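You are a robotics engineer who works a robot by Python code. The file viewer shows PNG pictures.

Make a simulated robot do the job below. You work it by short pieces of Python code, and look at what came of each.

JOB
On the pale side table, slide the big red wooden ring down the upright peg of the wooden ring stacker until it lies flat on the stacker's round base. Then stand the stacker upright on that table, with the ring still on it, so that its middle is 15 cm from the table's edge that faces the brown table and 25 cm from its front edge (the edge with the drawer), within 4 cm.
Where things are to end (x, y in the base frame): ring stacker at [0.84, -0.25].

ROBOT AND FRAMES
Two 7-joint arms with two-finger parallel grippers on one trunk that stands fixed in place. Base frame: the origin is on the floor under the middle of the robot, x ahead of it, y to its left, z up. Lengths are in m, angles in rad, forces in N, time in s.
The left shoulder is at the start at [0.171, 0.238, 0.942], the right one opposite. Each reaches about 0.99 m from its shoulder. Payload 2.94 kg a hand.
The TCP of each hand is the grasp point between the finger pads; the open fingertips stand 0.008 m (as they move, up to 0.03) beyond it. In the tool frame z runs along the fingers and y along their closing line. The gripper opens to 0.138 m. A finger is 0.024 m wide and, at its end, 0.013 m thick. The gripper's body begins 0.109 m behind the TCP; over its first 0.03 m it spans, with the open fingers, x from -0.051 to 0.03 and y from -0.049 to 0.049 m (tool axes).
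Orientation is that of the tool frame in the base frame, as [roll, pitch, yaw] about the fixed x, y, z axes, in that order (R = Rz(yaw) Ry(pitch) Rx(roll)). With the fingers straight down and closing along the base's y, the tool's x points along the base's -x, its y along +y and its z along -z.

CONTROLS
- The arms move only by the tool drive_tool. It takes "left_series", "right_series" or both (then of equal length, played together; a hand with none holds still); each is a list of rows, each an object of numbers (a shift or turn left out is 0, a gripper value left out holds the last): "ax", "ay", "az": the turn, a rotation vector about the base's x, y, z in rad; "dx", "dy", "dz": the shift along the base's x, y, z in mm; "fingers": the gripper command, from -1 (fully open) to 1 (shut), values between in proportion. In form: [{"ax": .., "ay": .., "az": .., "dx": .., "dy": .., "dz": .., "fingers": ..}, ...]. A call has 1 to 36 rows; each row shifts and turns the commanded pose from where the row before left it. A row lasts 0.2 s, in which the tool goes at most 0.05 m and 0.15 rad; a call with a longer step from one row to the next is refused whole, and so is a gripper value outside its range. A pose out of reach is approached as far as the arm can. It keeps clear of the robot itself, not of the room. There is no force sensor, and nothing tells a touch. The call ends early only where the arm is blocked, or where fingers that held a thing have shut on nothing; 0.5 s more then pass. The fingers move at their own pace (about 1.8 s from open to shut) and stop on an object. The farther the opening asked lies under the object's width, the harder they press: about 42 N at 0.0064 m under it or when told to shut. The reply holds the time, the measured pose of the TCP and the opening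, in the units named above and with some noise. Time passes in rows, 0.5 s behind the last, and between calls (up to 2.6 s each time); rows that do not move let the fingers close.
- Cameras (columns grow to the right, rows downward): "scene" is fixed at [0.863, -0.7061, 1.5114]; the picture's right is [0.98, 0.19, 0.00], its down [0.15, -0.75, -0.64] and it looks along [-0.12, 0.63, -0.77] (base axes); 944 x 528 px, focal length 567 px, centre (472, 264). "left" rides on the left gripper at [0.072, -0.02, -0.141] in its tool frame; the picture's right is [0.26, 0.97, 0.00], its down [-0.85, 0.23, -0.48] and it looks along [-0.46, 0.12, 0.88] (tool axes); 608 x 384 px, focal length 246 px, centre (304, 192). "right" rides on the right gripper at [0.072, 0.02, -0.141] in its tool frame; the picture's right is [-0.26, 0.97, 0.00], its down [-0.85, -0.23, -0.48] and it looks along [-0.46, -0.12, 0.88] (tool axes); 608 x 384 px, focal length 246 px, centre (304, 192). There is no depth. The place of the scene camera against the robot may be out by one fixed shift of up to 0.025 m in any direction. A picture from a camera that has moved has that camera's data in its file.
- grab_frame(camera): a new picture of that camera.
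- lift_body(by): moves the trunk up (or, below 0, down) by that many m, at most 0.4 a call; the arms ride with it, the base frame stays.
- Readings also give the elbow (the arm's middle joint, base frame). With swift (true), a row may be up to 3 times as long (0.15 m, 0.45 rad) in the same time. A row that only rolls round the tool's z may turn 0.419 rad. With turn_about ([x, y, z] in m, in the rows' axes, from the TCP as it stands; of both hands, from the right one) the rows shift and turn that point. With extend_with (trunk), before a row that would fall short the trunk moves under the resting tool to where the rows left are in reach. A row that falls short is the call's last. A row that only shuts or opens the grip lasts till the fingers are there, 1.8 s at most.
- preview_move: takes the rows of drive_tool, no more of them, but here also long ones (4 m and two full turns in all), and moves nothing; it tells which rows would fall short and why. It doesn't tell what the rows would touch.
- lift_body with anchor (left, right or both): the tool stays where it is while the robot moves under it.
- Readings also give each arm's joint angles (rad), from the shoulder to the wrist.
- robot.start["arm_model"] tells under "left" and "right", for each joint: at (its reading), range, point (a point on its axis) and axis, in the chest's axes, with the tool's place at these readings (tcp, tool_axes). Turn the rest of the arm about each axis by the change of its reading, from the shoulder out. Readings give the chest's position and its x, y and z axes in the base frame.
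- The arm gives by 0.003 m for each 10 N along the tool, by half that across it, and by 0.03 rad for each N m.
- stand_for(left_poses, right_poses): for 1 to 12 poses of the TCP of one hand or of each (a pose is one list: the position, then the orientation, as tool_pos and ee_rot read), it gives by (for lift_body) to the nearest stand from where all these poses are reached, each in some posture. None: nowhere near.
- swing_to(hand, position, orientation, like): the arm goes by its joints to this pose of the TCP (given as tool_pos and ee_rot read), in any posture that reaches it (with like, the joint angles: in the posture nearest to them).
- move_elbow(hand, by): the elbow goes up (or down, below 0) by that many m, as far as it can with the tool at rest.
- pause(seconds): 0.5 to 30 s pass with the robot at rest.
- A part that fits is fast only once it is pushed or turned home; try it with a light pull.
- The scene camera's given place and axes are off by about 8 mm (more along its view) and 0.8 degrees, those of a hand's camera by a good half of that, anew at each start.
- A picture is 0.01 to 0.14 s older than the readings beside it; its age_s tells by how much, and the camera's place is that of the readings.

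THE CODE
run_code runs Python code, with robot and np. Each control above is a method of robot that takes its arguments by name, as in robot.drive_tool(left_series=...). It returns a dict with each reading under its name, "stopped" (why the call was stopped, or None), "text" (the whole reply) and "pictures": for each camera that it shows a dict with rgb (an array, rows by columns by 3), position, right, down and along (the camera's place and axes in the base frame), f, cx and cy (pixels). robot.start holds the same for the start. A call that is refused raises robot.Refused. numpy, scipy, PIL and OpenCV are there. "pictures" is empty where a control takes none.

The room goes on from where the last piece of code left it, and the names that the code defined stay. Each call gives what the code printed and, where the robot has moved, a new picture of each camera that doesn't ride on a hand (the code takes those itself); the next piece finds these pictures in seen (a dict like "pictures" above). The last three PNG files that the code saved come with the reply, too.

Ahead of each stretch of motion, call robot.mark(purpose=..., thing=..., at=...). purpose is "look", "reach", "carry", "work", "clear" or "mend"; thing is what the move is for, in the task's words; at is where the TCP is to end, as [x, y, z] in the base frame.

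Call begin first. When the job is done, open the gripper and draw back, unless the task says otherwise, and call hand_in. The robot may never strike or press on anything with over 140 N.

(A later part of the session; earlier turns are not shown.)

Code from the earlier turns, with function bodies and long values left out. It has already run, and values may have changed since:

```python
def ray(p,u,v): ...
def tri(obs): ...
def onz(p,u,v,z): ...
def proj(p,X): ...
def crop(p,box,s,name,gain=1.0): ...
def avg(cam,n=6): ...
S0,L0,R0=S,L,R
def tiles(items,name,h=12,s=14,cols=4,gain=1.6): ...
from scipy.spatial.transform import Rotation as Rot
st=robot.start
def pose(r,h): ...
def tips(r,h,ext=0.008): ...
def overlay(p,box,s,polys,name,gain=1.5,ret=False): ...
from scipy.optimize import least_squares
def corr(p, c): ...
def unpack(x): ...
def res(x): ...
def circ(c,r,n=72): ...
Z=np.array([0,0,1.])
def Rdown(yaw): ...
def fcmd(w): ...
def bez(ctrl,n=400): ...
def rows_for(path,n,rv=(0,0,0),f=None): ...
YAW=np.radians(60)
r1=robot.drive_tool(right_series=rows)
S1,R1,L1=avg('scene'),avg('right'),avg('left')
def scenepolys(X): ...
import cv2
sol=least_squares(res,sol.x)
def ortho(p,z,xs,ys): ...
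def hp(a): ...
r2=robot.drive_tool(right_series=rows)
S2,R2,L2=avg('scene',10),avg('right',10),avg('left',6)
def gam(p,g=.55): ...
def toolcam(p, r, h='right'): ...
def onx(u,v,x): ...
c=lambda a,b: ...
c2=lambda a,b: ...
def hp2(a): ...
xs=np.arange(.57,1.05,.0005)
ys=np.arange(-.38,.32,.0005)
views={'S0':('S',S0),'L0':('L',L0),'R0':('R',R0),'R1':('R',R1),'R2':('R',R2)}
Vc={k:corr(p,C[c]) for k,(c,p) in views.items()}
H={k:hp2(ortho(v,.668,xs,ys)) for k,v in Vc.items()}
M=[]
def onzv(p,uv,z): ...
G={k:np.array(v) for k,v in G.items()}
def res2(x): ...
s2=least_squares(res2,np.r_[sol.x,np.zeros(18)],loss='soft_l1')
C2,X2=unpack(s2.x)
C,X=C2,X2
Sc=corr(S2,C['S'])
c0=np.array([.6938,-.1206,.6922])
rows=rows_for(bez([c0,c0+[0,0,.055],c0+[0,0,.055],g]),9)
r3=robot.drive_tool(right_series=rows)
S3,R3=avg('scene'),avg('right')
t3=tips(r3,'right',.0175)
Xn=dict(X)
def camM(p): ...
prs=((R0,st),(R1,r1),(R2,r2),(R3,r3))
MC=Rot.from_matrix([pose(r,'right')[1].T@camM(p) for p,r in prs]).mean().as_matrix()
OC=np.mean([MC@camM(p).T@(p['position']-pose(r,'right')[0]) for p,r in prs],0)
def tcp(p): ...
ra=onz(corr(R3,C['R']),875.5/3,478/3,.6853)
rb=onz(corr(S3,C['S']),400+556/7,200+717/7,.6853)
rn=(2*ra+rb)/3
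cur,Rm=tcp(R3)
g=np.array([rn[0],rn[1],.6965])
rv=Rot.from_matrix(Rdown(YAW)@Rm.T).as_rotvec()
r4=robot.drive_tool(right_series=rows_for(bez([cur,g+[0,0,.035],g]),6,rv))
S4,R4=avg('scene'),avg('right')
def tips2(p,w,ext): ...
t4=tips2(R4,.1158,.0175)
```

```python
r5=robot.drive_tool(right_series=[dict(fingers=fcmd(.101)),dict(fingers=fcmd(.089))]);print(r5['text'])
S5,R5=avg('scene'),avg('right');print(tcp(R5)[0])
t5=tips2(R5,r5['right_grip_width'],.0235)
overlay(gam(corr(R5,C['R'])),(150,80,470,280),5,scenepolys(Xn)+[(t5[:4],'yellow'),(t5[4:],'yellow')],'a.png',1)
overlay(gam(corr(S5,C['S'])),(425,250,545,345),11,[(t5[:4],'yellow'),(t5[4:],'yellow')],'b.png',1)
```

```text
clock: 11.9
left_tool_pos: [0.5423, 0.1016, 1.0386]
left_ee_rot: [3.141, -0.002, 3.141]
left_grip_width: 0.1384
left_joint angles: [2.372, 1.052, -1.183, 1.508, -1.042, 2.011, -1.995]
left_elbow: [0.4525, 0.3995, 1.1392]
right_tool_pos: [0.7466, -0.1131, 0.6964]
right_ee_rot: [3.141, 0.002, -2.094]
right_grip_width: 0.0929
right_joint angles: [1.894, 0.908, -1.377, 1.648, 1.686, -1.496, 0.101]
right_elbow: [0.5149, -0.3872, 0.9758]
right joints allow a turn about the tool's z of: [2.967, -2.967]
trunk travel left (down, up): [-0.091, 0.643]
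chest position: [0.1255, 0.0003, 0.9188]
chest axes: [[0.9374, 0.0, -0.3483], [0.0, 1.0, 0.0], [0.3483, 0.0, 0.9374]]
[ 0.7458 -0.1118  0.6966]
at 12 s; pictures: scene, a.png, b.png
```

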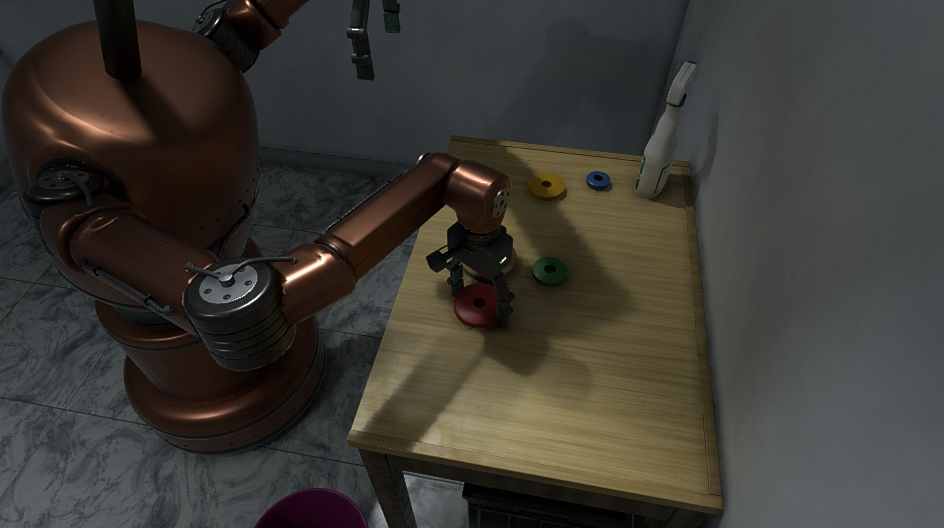

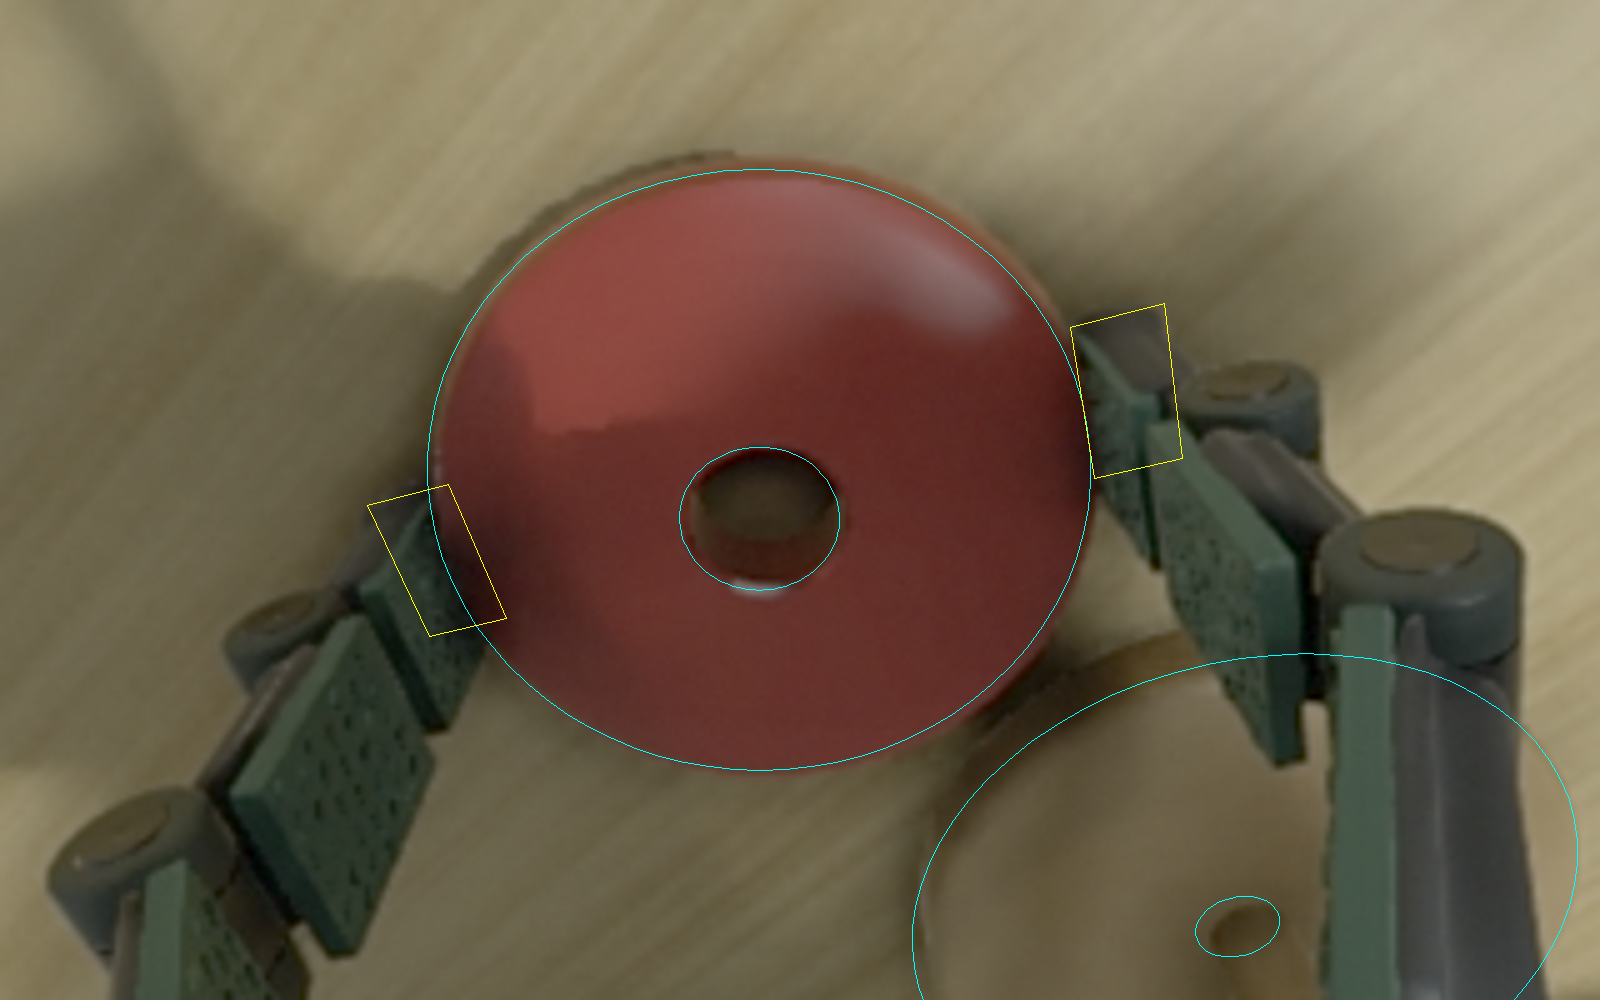

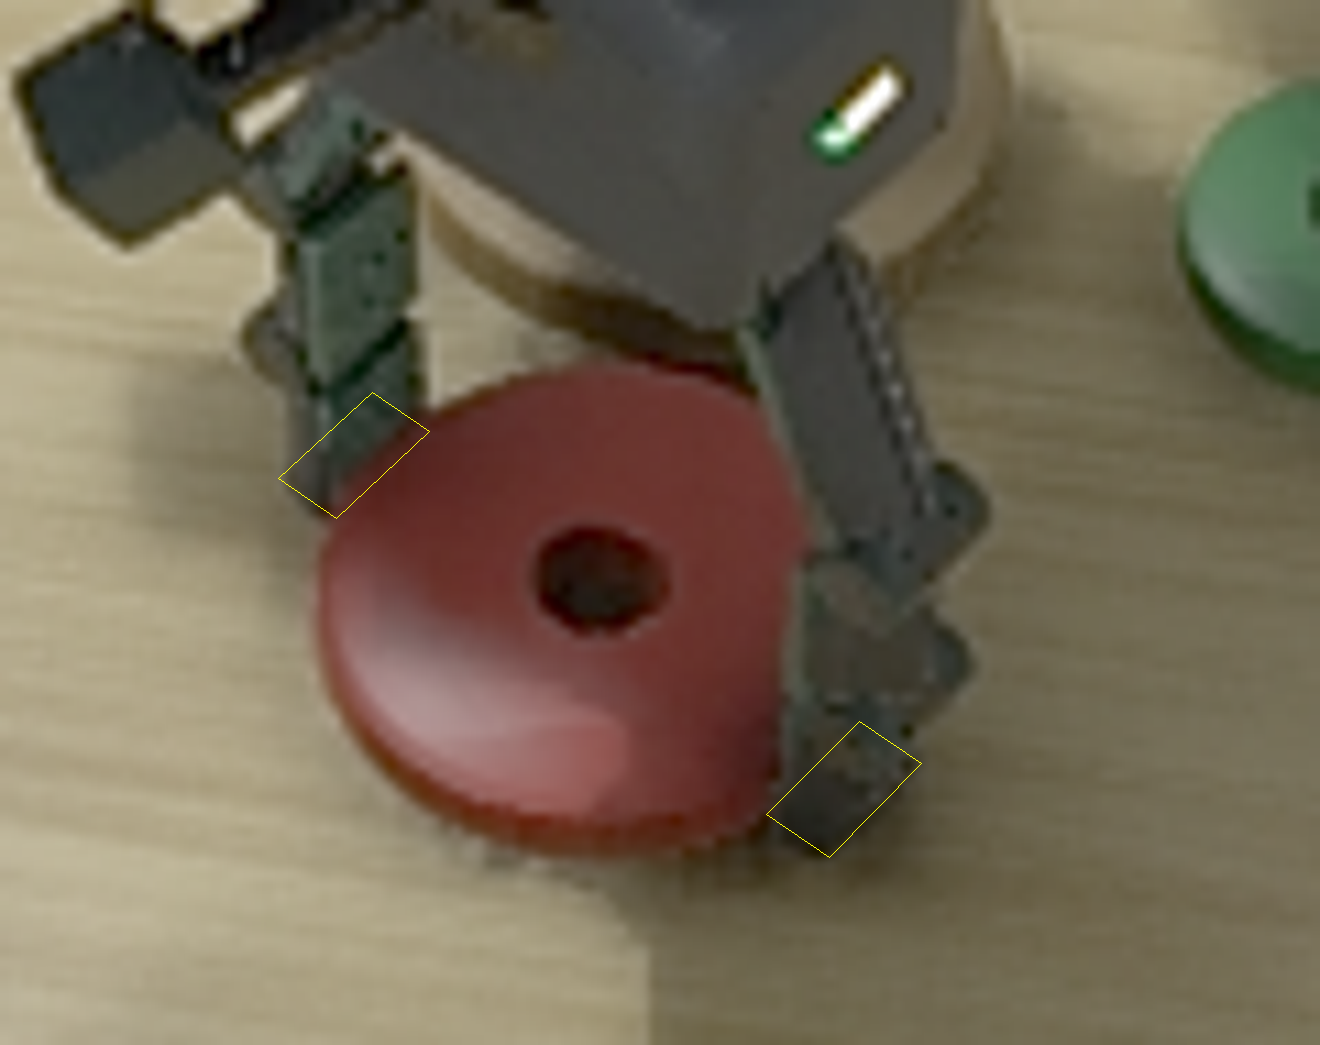

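```python
pa=onz(corr(R3,C['R']),1122/3,696/3,.6861);pb_=onz(corr(R4,C['R']),150+1252/5,80+938/5,.6861);pc=onz(corr(S2,C['S']),370+835/7,200+147/7,.7811)
print(pa,pb_,pc);peg=(pa+pb_+pc)/3
P5,Rm5=tcp(R5);rt=Rm5.T@(onz(corr(R5,C['R']),150+766/5,80+515/5,.6853)-P5);print('ring top in tool',rt)
cur=(P5+pose(r5,'right')[0]+tcp(R4)[0])/3
g=np.array([peg[0],peg[1],.826]);g[:2]-=(Rdown(YAW)@rt)[:2]
path=bez([cur,cur+[0,0,.15],g+[0,-.07,.022],g])
near=np.linalg.norm(path[:,:2]-peg[:2],axis=1)<.065
print(g,'clearance',(path[near,2]-.027-.788).min())
assert (path[near,2]-.027-.788).min()>.008
robot.mark(purpose='carry',thing='big red wooden ring',at=[float(g[0]),float(g[1]),.713])
r6=robot.drive_tool(right_series=rows_for(path,11));print(r6['text'])
S6,R6,L6=avg('scene'),avg('right',10),avg('left');P6,Rm6=tcp(R6);print(P6)
pt=np.array([peg[0],peg[1],.781]);rc=P6+Rm6@rt
pol=[(circ(pt,.007),'cyan'),(circ([peg[0],peg[1],.6861],.007),'cyan'),(circ([peg[0],peg[1],.6861],.055),'cyan'),(circ(rc,.0112),'yellow'),(circ(rc-.002*Z,.0465),'yellow')]
overlay(gam(corr(R6,C['R'])),(200,60,410,250),6,pol,'a.png',1)
overlay(gam(corr(S6,C['S'])),(430,165,555,295),9,pol,'b.png',1)
overlay(gam(corr(L6,C['L'])),(150,130,300,260),8,pol,'c.png',1)
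```

```text
[0.7449 0.0002 0.6861] [0.7452 0.0014 0.6861] [0.744  0.0007 0.7811]
ring top in tool [ 0.0007 -0.0006  0.0113]
[0.7445 0.0017 0.826 ] clearance 0.010999999999999899
clock: 14.8
left_tool_pos: [0.5426, 0.1016, 1.0385]
left_ee_rot: [3.141, -0.002, 3.141]
left_grip_width: 0.1384
left_joint angles: [2.368, 1.052, -1.183, 1.508, -1.044, 2.009, -1.995]
left_elbow: [0.4525, 0.3995, 1.1392]
right_tool_pos: [0.7453, 0.0022, 0.825]
right_ee_rot: [-3.141, 0.002, -2.094]
right_grip_width: 0.0929
right_joint angles: [2.128, 0.674, -1.314, 1.396, 1.829, -1.669, 0.155]
right_elbow: [0.5305, -0.282, 1.0389]
right joints allow a turn about the tool's z of: [3.316, -3.142]
trunk travel left (down, up): [-0.091, 0.643]
chest position: [0.125, 0.0005, 0.9211]
chest axes: [[0.9377, 0.0, -0.3475], [0.0, 1.0, -0.0001], [0.3475, 0.0001, 0.9377]]
[0.7455 0.003  0.8261]
at 15 s; pictures: scene, a.png, b.png, c.png
```

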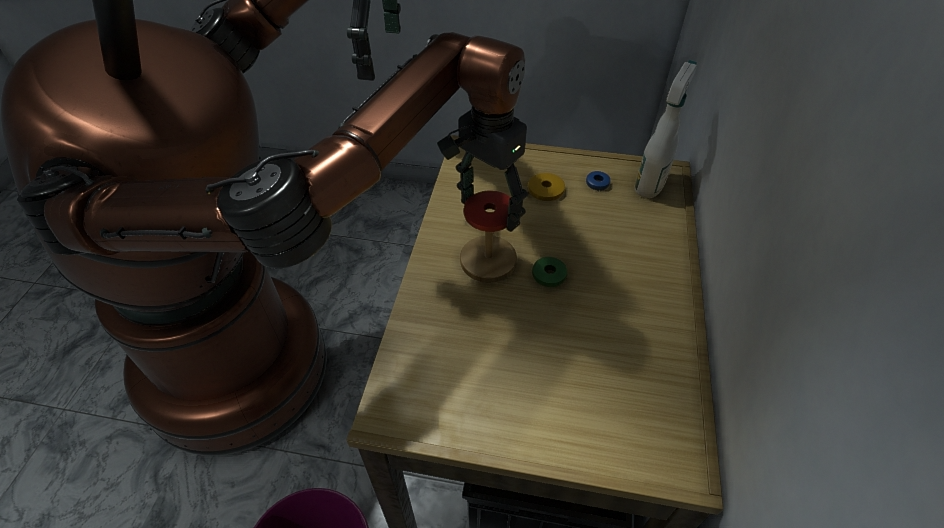

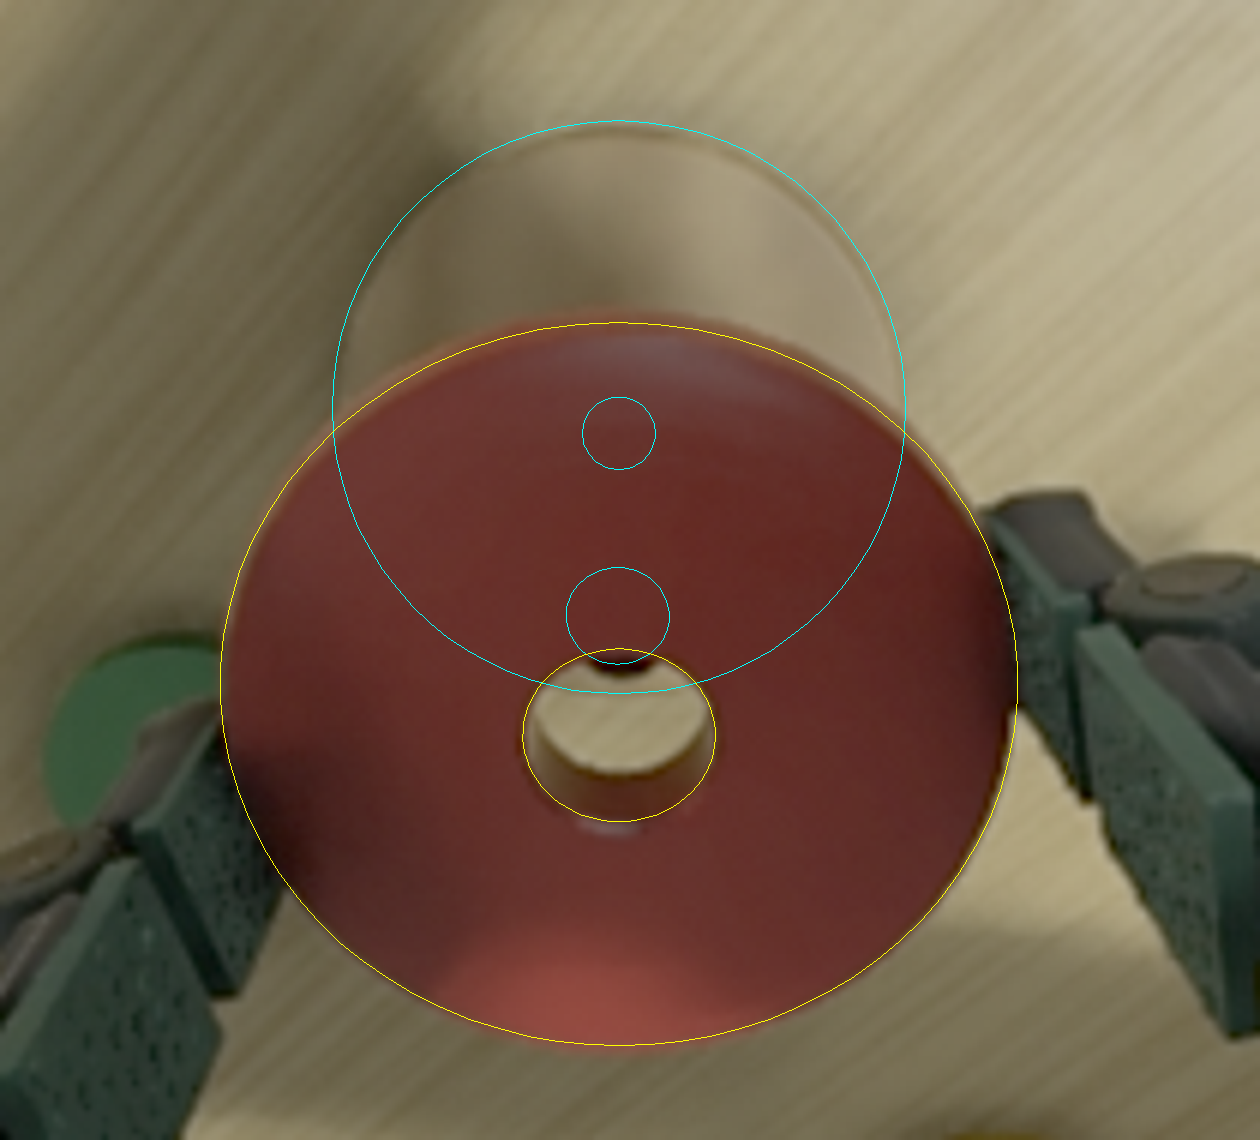

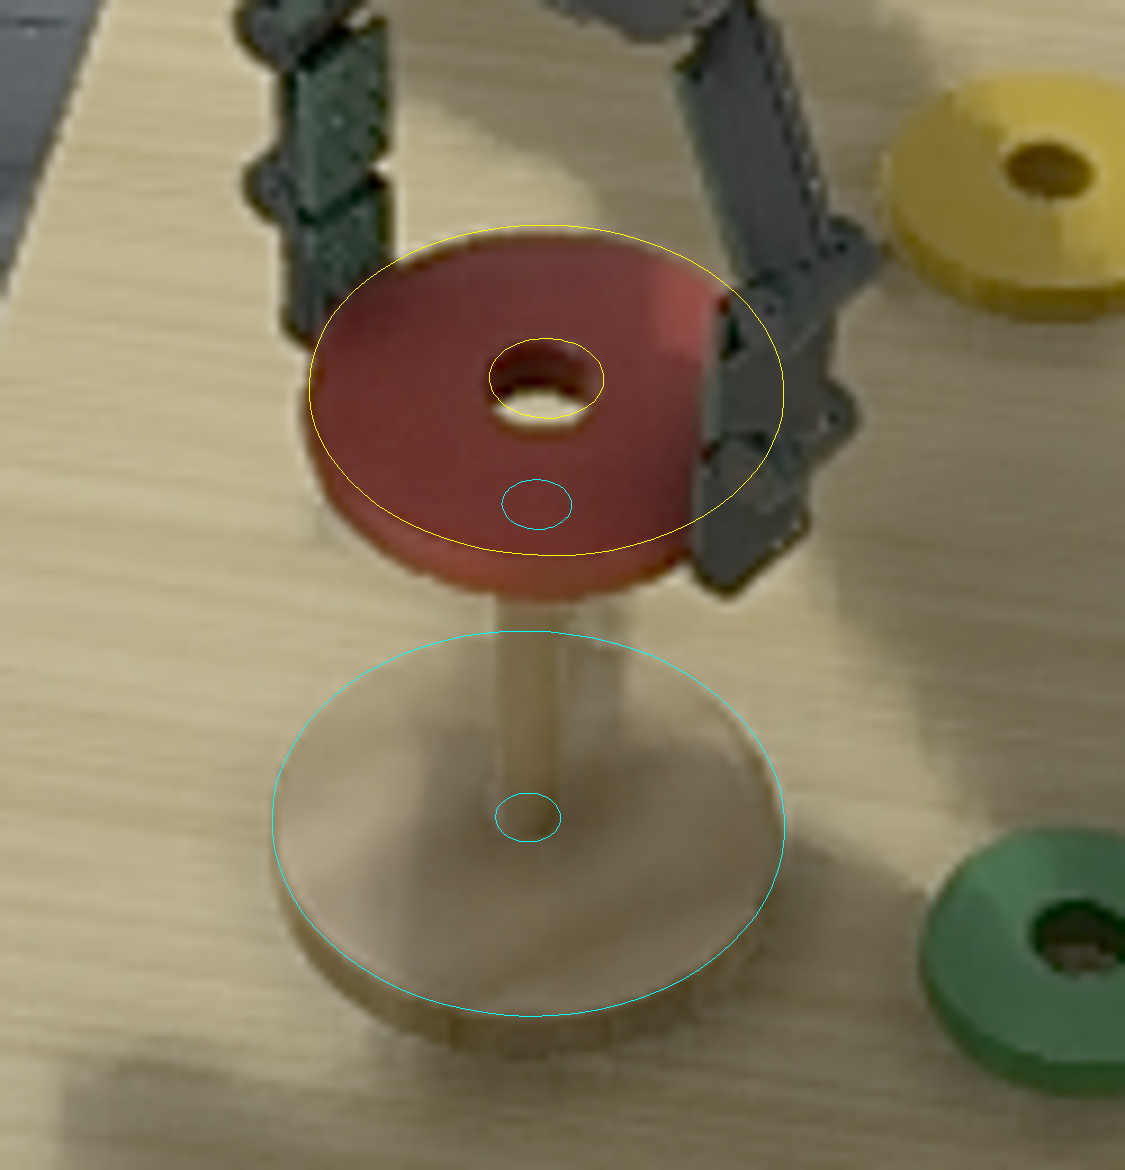

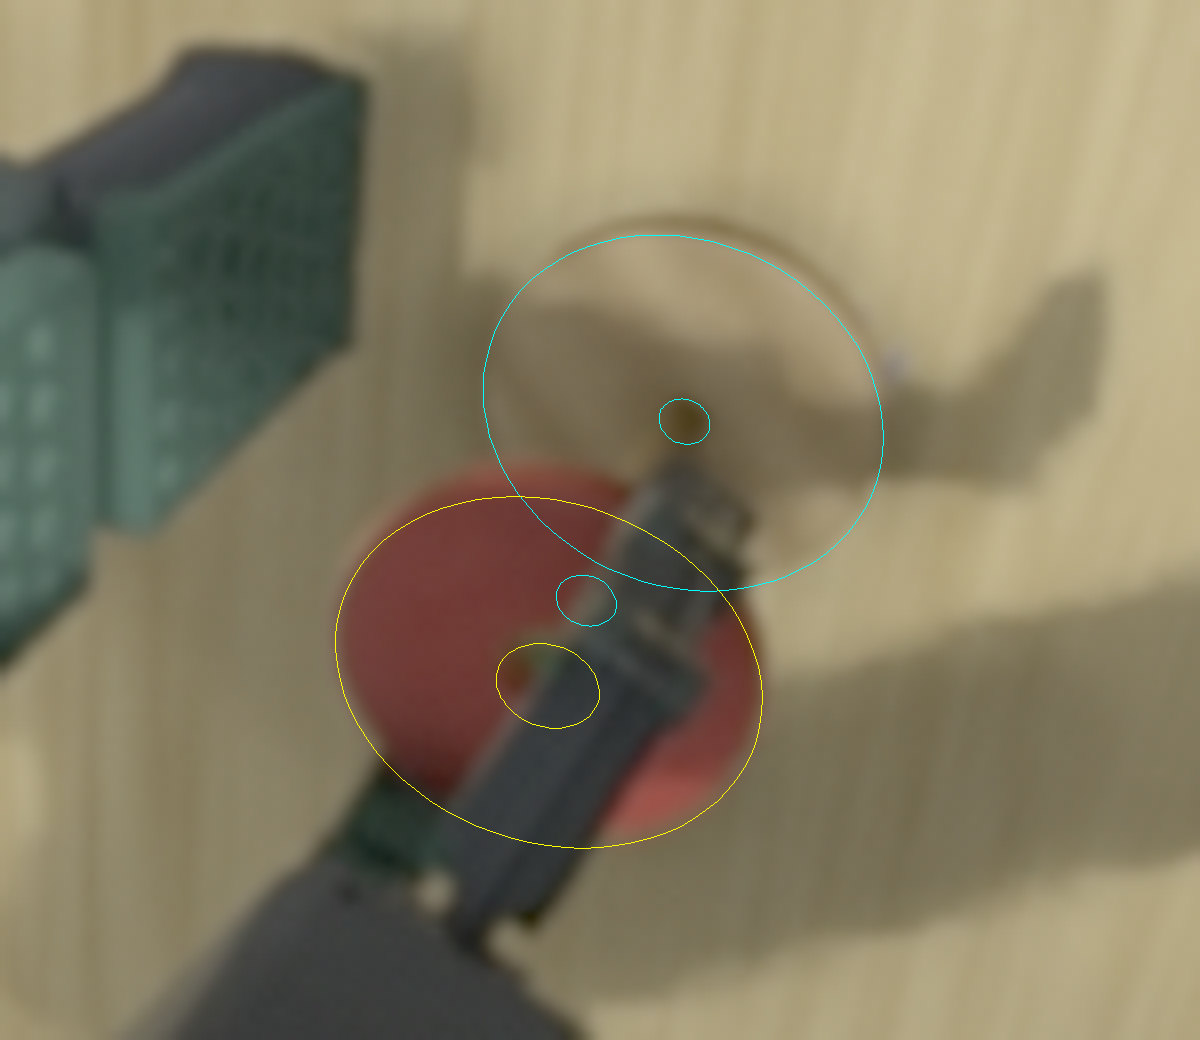

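```python
g=np.array([P6[0]-.0004,P6[1]-.0006,.7125])
robot.mark(purpose='carry',thing='big red wooden ring',at=g.tolist())
r7=robot.drive_tool(right_series=rows_for(bez([P6,g]),10));print(r7['text'])
S7,R7=avg('scene'),avg('right',10);P7,Rm7=tcp(R7);print(P7)
rc=P7+Rm7@rt
pol=[(circ(pt,.007),'cyan'),(circ([peg[0],peg[1],.6861],.055),'cyan'),(circ(rc,.0112),'yellow'),(circ(rc-.002*Z,.0465),'yellow')]
overlay(gam(corr(R7,C['R'])),(200,90,410,310),5,pol,'a.png',1)
overlay(gam(corr(S7,C['S'])),(430,195,555,295),10,pol,'b.png',1)
```

```text
clock: 17.2
left_tool_pos: [0.5424, 0.1016, 1.0387]
left_ee_rot: [3.141, -0.001, 3.141]
left_grip_width: 0.1384
left_joint angles: [2.37, 1.052, -1.183, 1.508, -1.044, 2.009, -1.995]
left_elbow: [0.4525, 0.3995, 1.1392]
right_tool_pos: [0.7437, 0.0013, 0.7122]
right_ee_rot: [3.142, 0.001, -2.093]
right_grip_width: 0.0929
right_joint angles: [1.979, 0.665, -1.381, 1.491, 1.709, -1.52, 0.199]
right_elbow: [0.5406, -0.2973, 0.984]
right joints allow a turn about the tool's z of: [2.793, -3.142]
trunk travel left (down, up): [-0.091, 0.643]
chest position: [0.125, 0.0005, 0.9209]
chest axes: [[0.9376, -0.0001, -0.3477], [0.0, 1.0, -0.0001], [0.3477, 0.0001, 0.9376]]
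[0.7453 0.0018 0.7144]
at 17 s; pictures: scene, a.png, b.png
```

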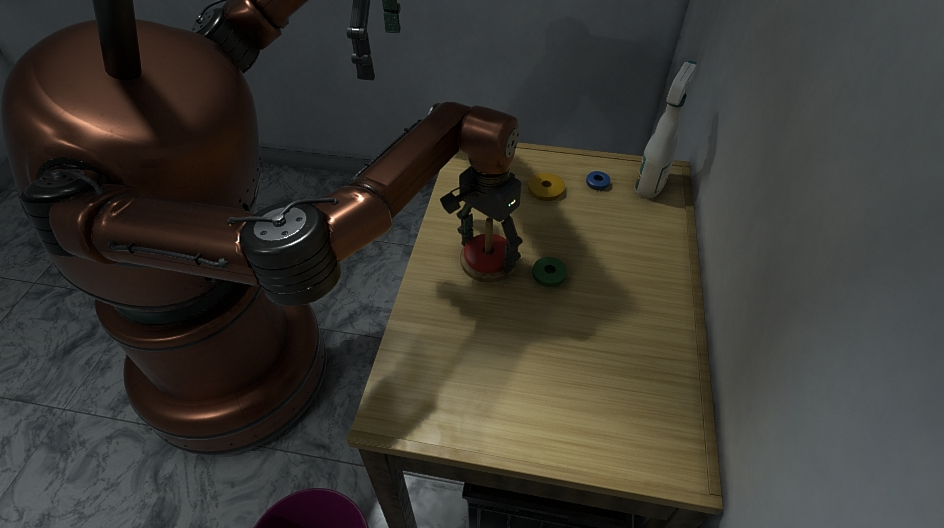

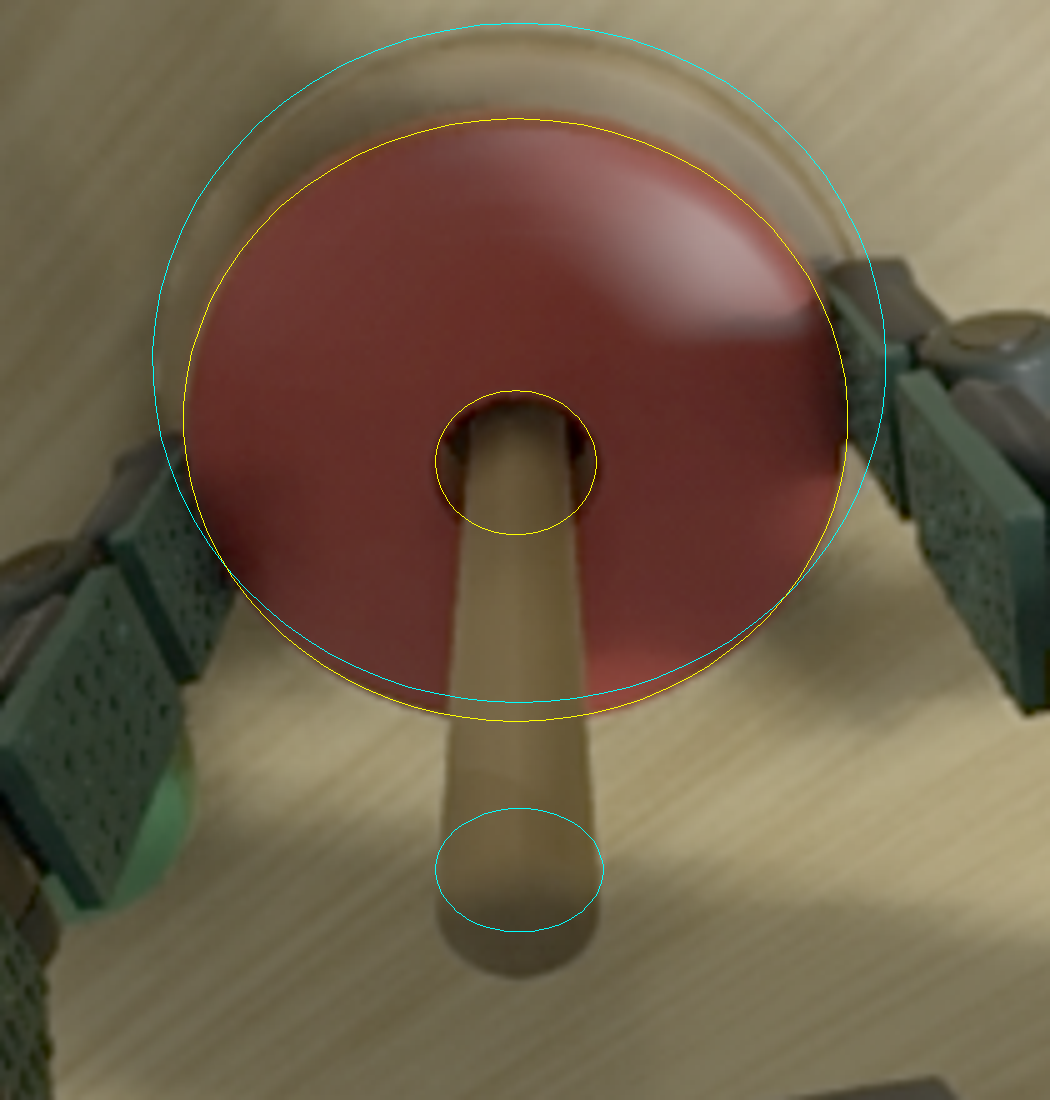

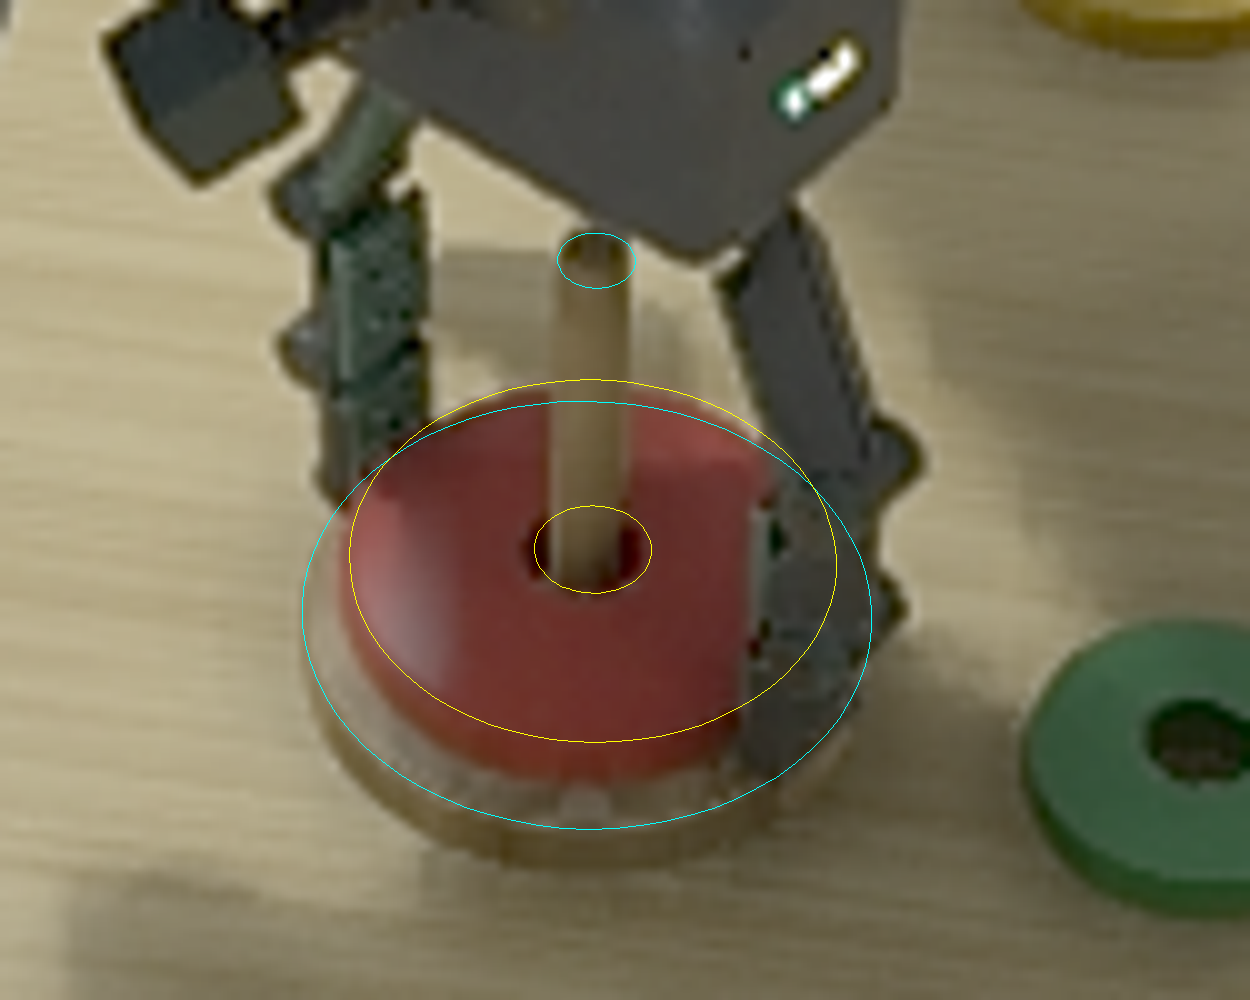

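```python
cur=np.array([.7445,.0015,.713]);g=np.array([.7446,.0009,.774])
robot.mark(purpose='clear',thing='big red wooden ring',at=cur.tolist())
ro=robot.drive_tool(right_series=[dict(fingers=fcmd(.104))]);print(ro['right_grip_width'],ro['right_tool_pos'])
assert ro['right_grip_width']>.099
robot.mark(purpose='reach',thing='wooden ring stacker',at=g.tolist())
rows=rows_for(bez([cur,g]),5);rows[-1]['fingers']=fcmd(.024)
r8=robot.drive_tool(right_series=rows+[dict(fingers=fcmd(.020)),dict(fingers=fcmd(.008))]);print(r8['text'])
S8,R8=avg('scene'),avg('right');print(tcp(R8)[0])
overlay(gam(corr(R8,C['R'])),(180,60,430,310),4,[],'a.png',1)
overlay(gam(corr(S8,C['S'])),(430,175,555,295),9,[],'b.png',1)
```

```text
0.1036 [0.7439, 0.0001, 0.7116]
clock: 20.9
left_tool_pos: [0.5427, 0.1016, 1.0384]
left_ee_rot: [3.141, -0.002, 3.141]
left_grip_width: 0.1384
left_joint angles: [2.372, 1.052, -1.183, 1.508, -1.042, 2.011, -1.995]
left_elbow: [0.4525, 0.3995, 1.1392]
right_tool_pos: [0.7432, 0.0002, 0.7718]
right_ee_rot: [3.142, -0.001, -2.093]
right_grip_width: 0.0139
right_joint angles: [2.058, 0.679, -1.342, 1.459, 1.777, -1.599, 0.182]
right_elbow: [0.5373, -0.2934, 1.0127]
right joints allow a turn about the tool's z of: [3.316, -3.142]
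trunk travel left (down, up): [-0.091, 0.643]
chest position: [0.1261, 0.0009, 0.9206]
chest axes: [[0.9372, 0.0, -0.3488], [0.0, 1.0, -0.0001], [0.3488, 0.0001, 0.9372]]
[0.7432 0.0019 0.773 ]
at 21 s; pictures: scene, a.png, b.png
```

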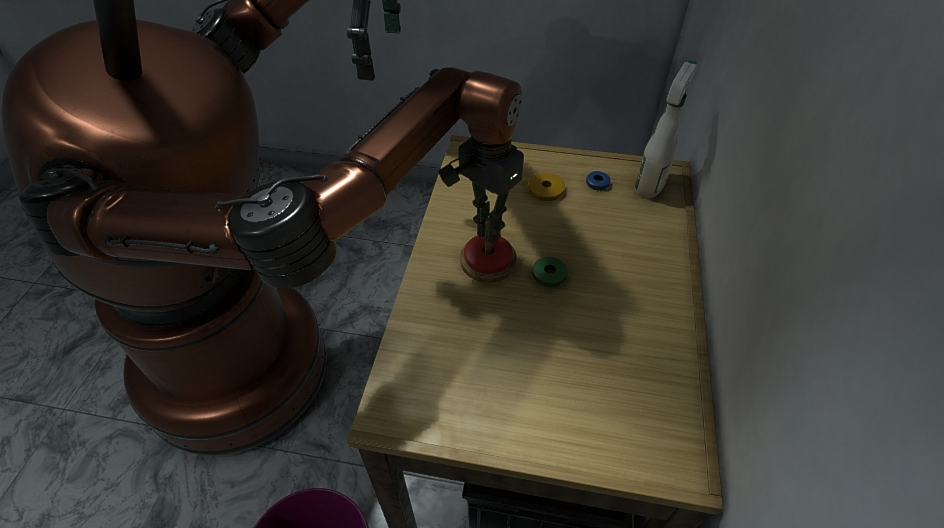

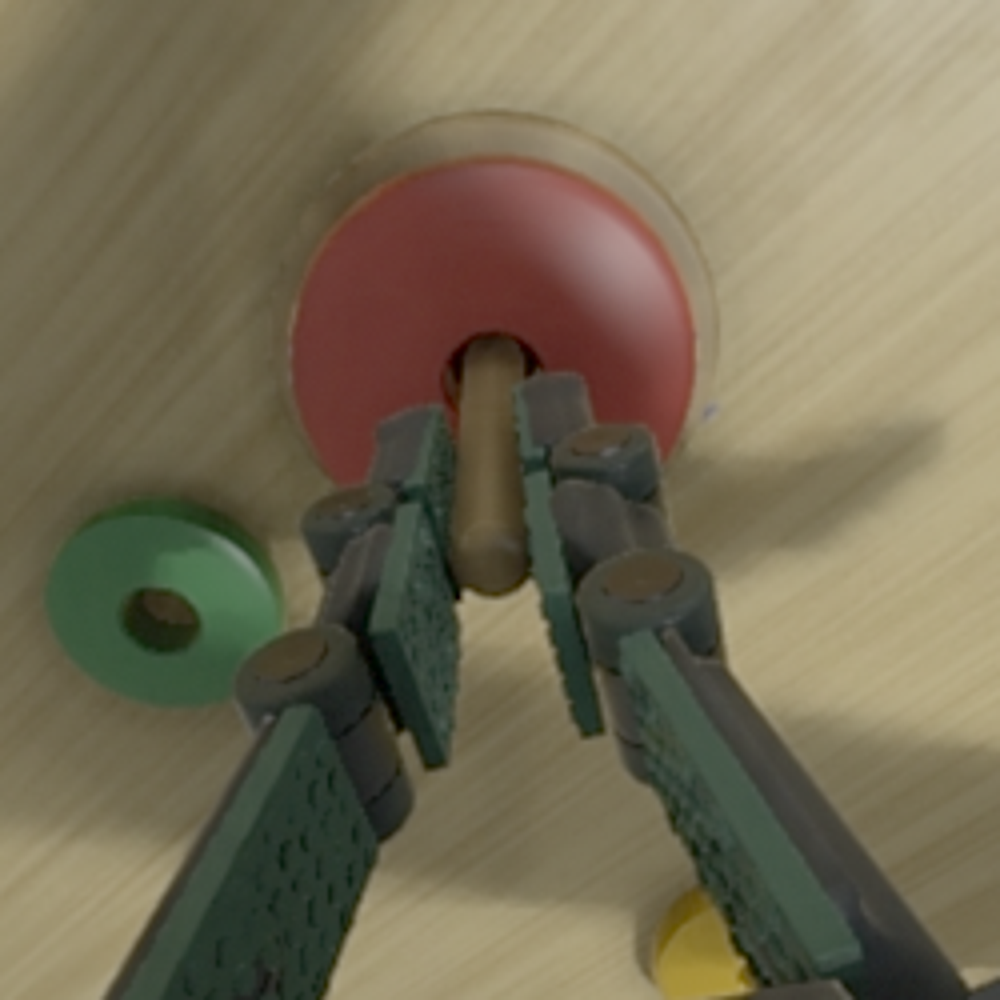

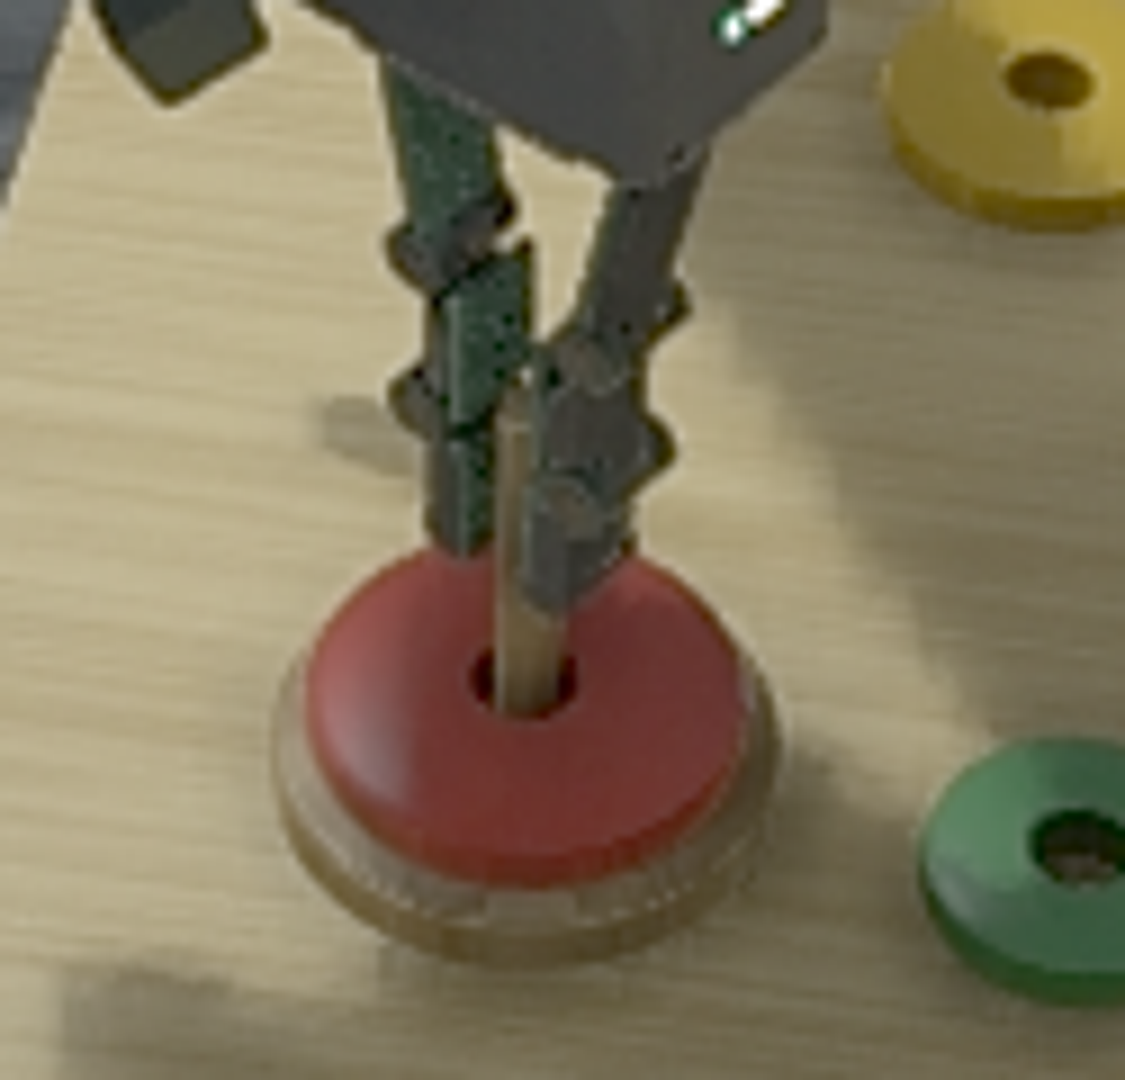

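```python
cur=np.array([.7440,.001,.773]);g=np.array([.8405,-.2485,.7730])
robot.mark(purpose='carry',thing='wooden ring stacker with the red ring',at=g.tolist())
path=bez([cur,cur+[0,0,.045],cur+[0,0,.05],g+[0,0,.05],g+[0,0,.045],g])
rows=rows_for(path,16);print(robot.preview_move(right_series=rows)['text'])
r9=robot.drive_tool(right_series=rows);print(r9['text'])
S9,R9=avg('scene'),avg('right');P9,Rm9=tcp(R9);print(P9)
pol=[(circ([P9[0],P9[1],.6861],.0545),'cyan'),(circ([P9[0],P9[1],.671],.0545),'yellow')]
overlay(gam(corr(R9,C['R'])),(180,60,430,310),4,[],'a.png',1)
overlay(gam(corr(S9,C['S'])),(490,285,620,415),8,pol,'b.png',1)
```

```text
every row is in reach
clock: 24.5
left_tool_pos: [0.5427, 0.1014, 1.0385]
left_ee_rot: [3.141, -0.002, 3.141]
left_grip_width: 0.1384
left_joint angles: [2.374, 1.052, -1.183, 1.506, -1.042, 2.012, -1.995]
left_elbow: [0.4547, 0.3958, 1.1352]
right_tool_pos: [0.8394, -0.2492, 0.7736]
right_ee_rot: [3.142, -0.001, -2.093]
right_grip_width: 0.0139
right_joint angles: [1.955, 0.934, -1.335, 1.18, 1.726, -1.649, -0.368]
right_elbow: [0.5105, -0.3921, 0.9957]
right joints allow a turn about the tool's z of: [3.316, -2.618]
trunk travel left (down, up): [-0.091, 0.643]
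chest position: [0.1263, -0.0002, 0.9201]
chest axes: [[0.9369, 0.0, -0.3497], [0.0, 1.0, 0.0001], [0.3497, -0.0001, 0.9369]]
[ 0.8406 -0.2493  0.7746]
at 25 s; pictures: scene, a.png, b.png
```

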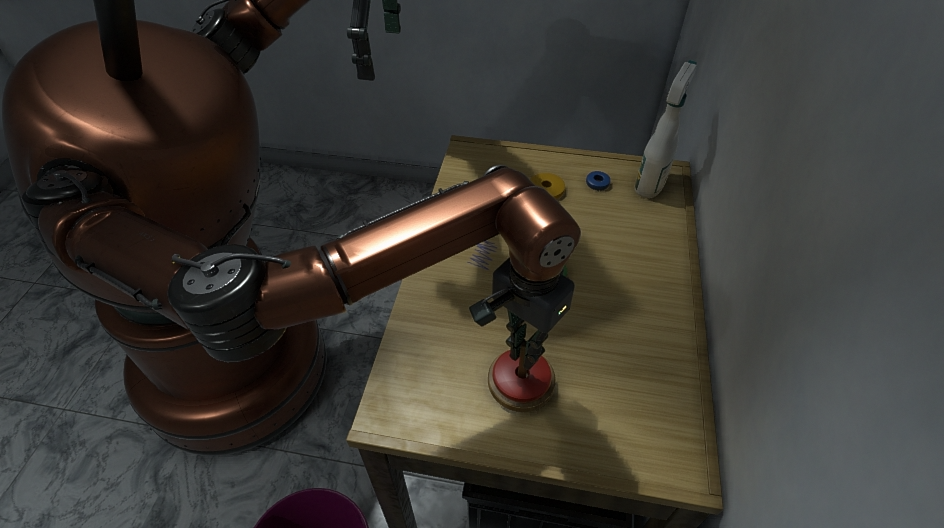

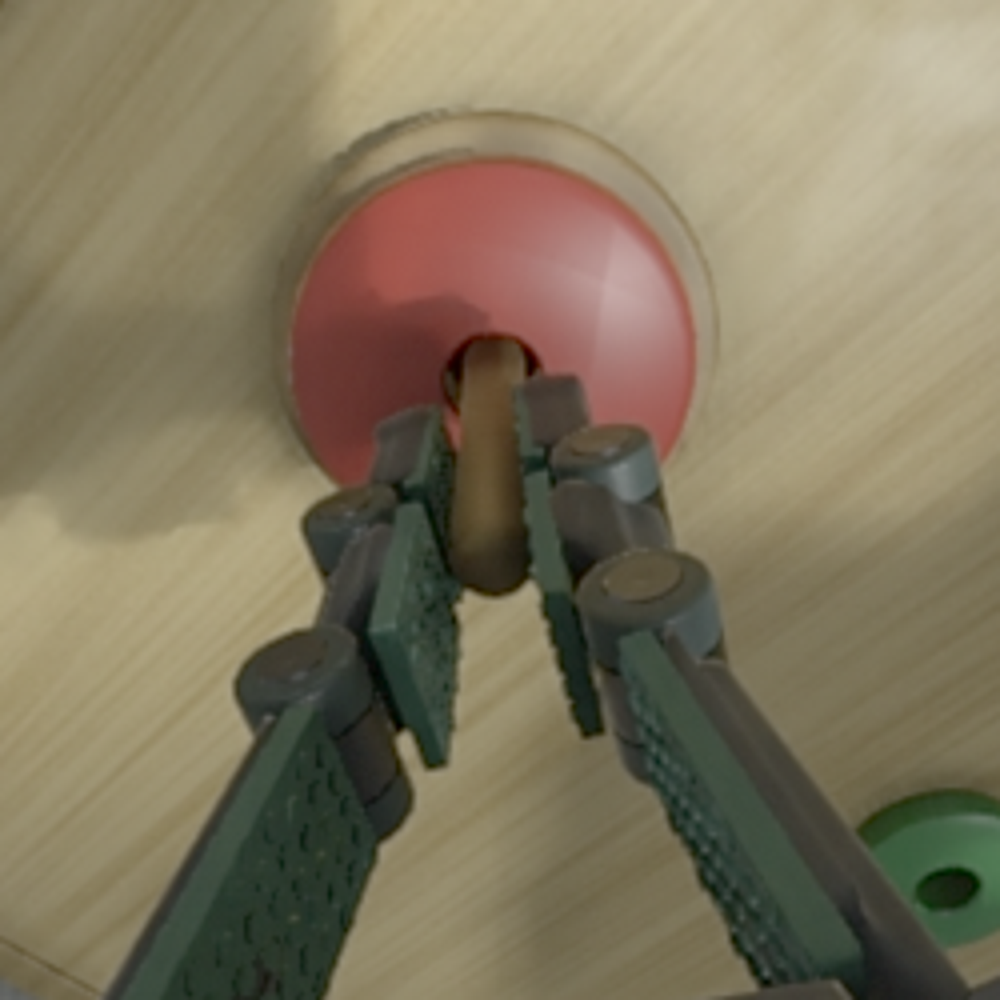

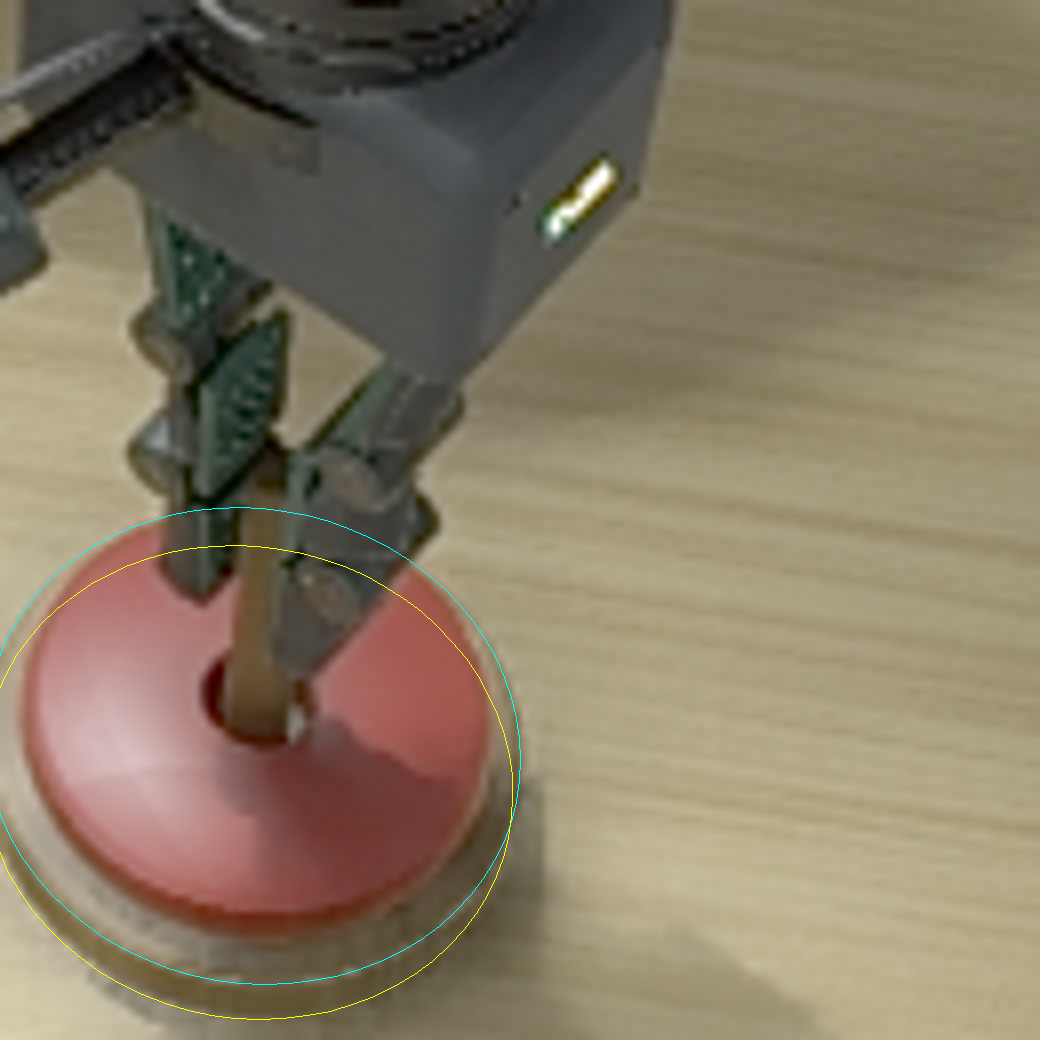

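```python
cur=np.array([.840,-.249,.7728]);g=np.array([.745,-.27,.93])
robot.mark(purpose='clear',thing='wooden ring stacker',at=g.tolist())
rows=[dict(dz=-1.3),dict(fingers=fcmd(.04))]+rows_for(bez([cur,cur+[0,0,.09],cur+[0,0,.13],g]),9,f=-1.0)
r10=robot.drive_tool(right_series=rows);print(r10['text'])
S10,R10,L10=avg('scene'),avg('right'),avg('left')
c_=np.array([.84,-.2495,0])
pol=[(circ(c_+.6861*Z,.0545),'cyan'),(circ(c_+.7005*Z,.0465),'yellow'),(circ(c_+.781*Z,.007),'cyan')]+[(circ(X[k],.0112),'cyan') for k in 'gyb']+[(np.array([X[k] for k in('nr','nl','fl','fr')]),'cyan')]
overlay(gam(corr(R10,C['R'])),(0,0,608,384),2,pol[:3],'a.png',1)
overlay(gam(corr(S10,C['S'])),(330,40,740,528),3,pol,'b.png',1)
overlay(gam(corr(L10,C['L'])),(50,150,170,260),8,[],'c.png',1)
print('from front edge',c_[0]-X['nr'][0],'from side edge',c_[1]-X['nr'][1])
```

```text
clock: 27.6
left_tool_pos: [0.5425, 0.1014, 1.0385]
left_ee_rot: [3.141, -0.002, 3.141]
left_grip_width: 0.1384
left_joint angles: [2.368, 1.052, -1.183, 1.508, -1.044, 2.009, -1.995]
left_elbow: [0.4509, 0.3982, 1.1325]
right_tool_pos: [0.7453, -0.2705, 0.9292]
right_ee_rot: [-3.134, -0.002, -2.093]
right_grip_width: 0.1381
right_joint angles: [2.147, 1.168, -1.257, 1.464, 1.892, -1.874, -0.211]
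right_elbow: [0.454, -0.4441, 1.0723]
right joints allow a turn about the tool's z of: [3.316, -2.793]
trunk travel left (down, up): [-0.091, 0.643]
chest position: [0.1257, 0.0013, 0.9212]
chest axes: [[0.9378, 0.0001, -0.3472], [-0.0001, 1.0, 0.0001], [0.3472, -0.0001, 0.9378]]
from front edge 0.24901060146546894 from side edge 0.14803364024912263
at 28 s; pictures: scene, a.png, b.png, c.png
```

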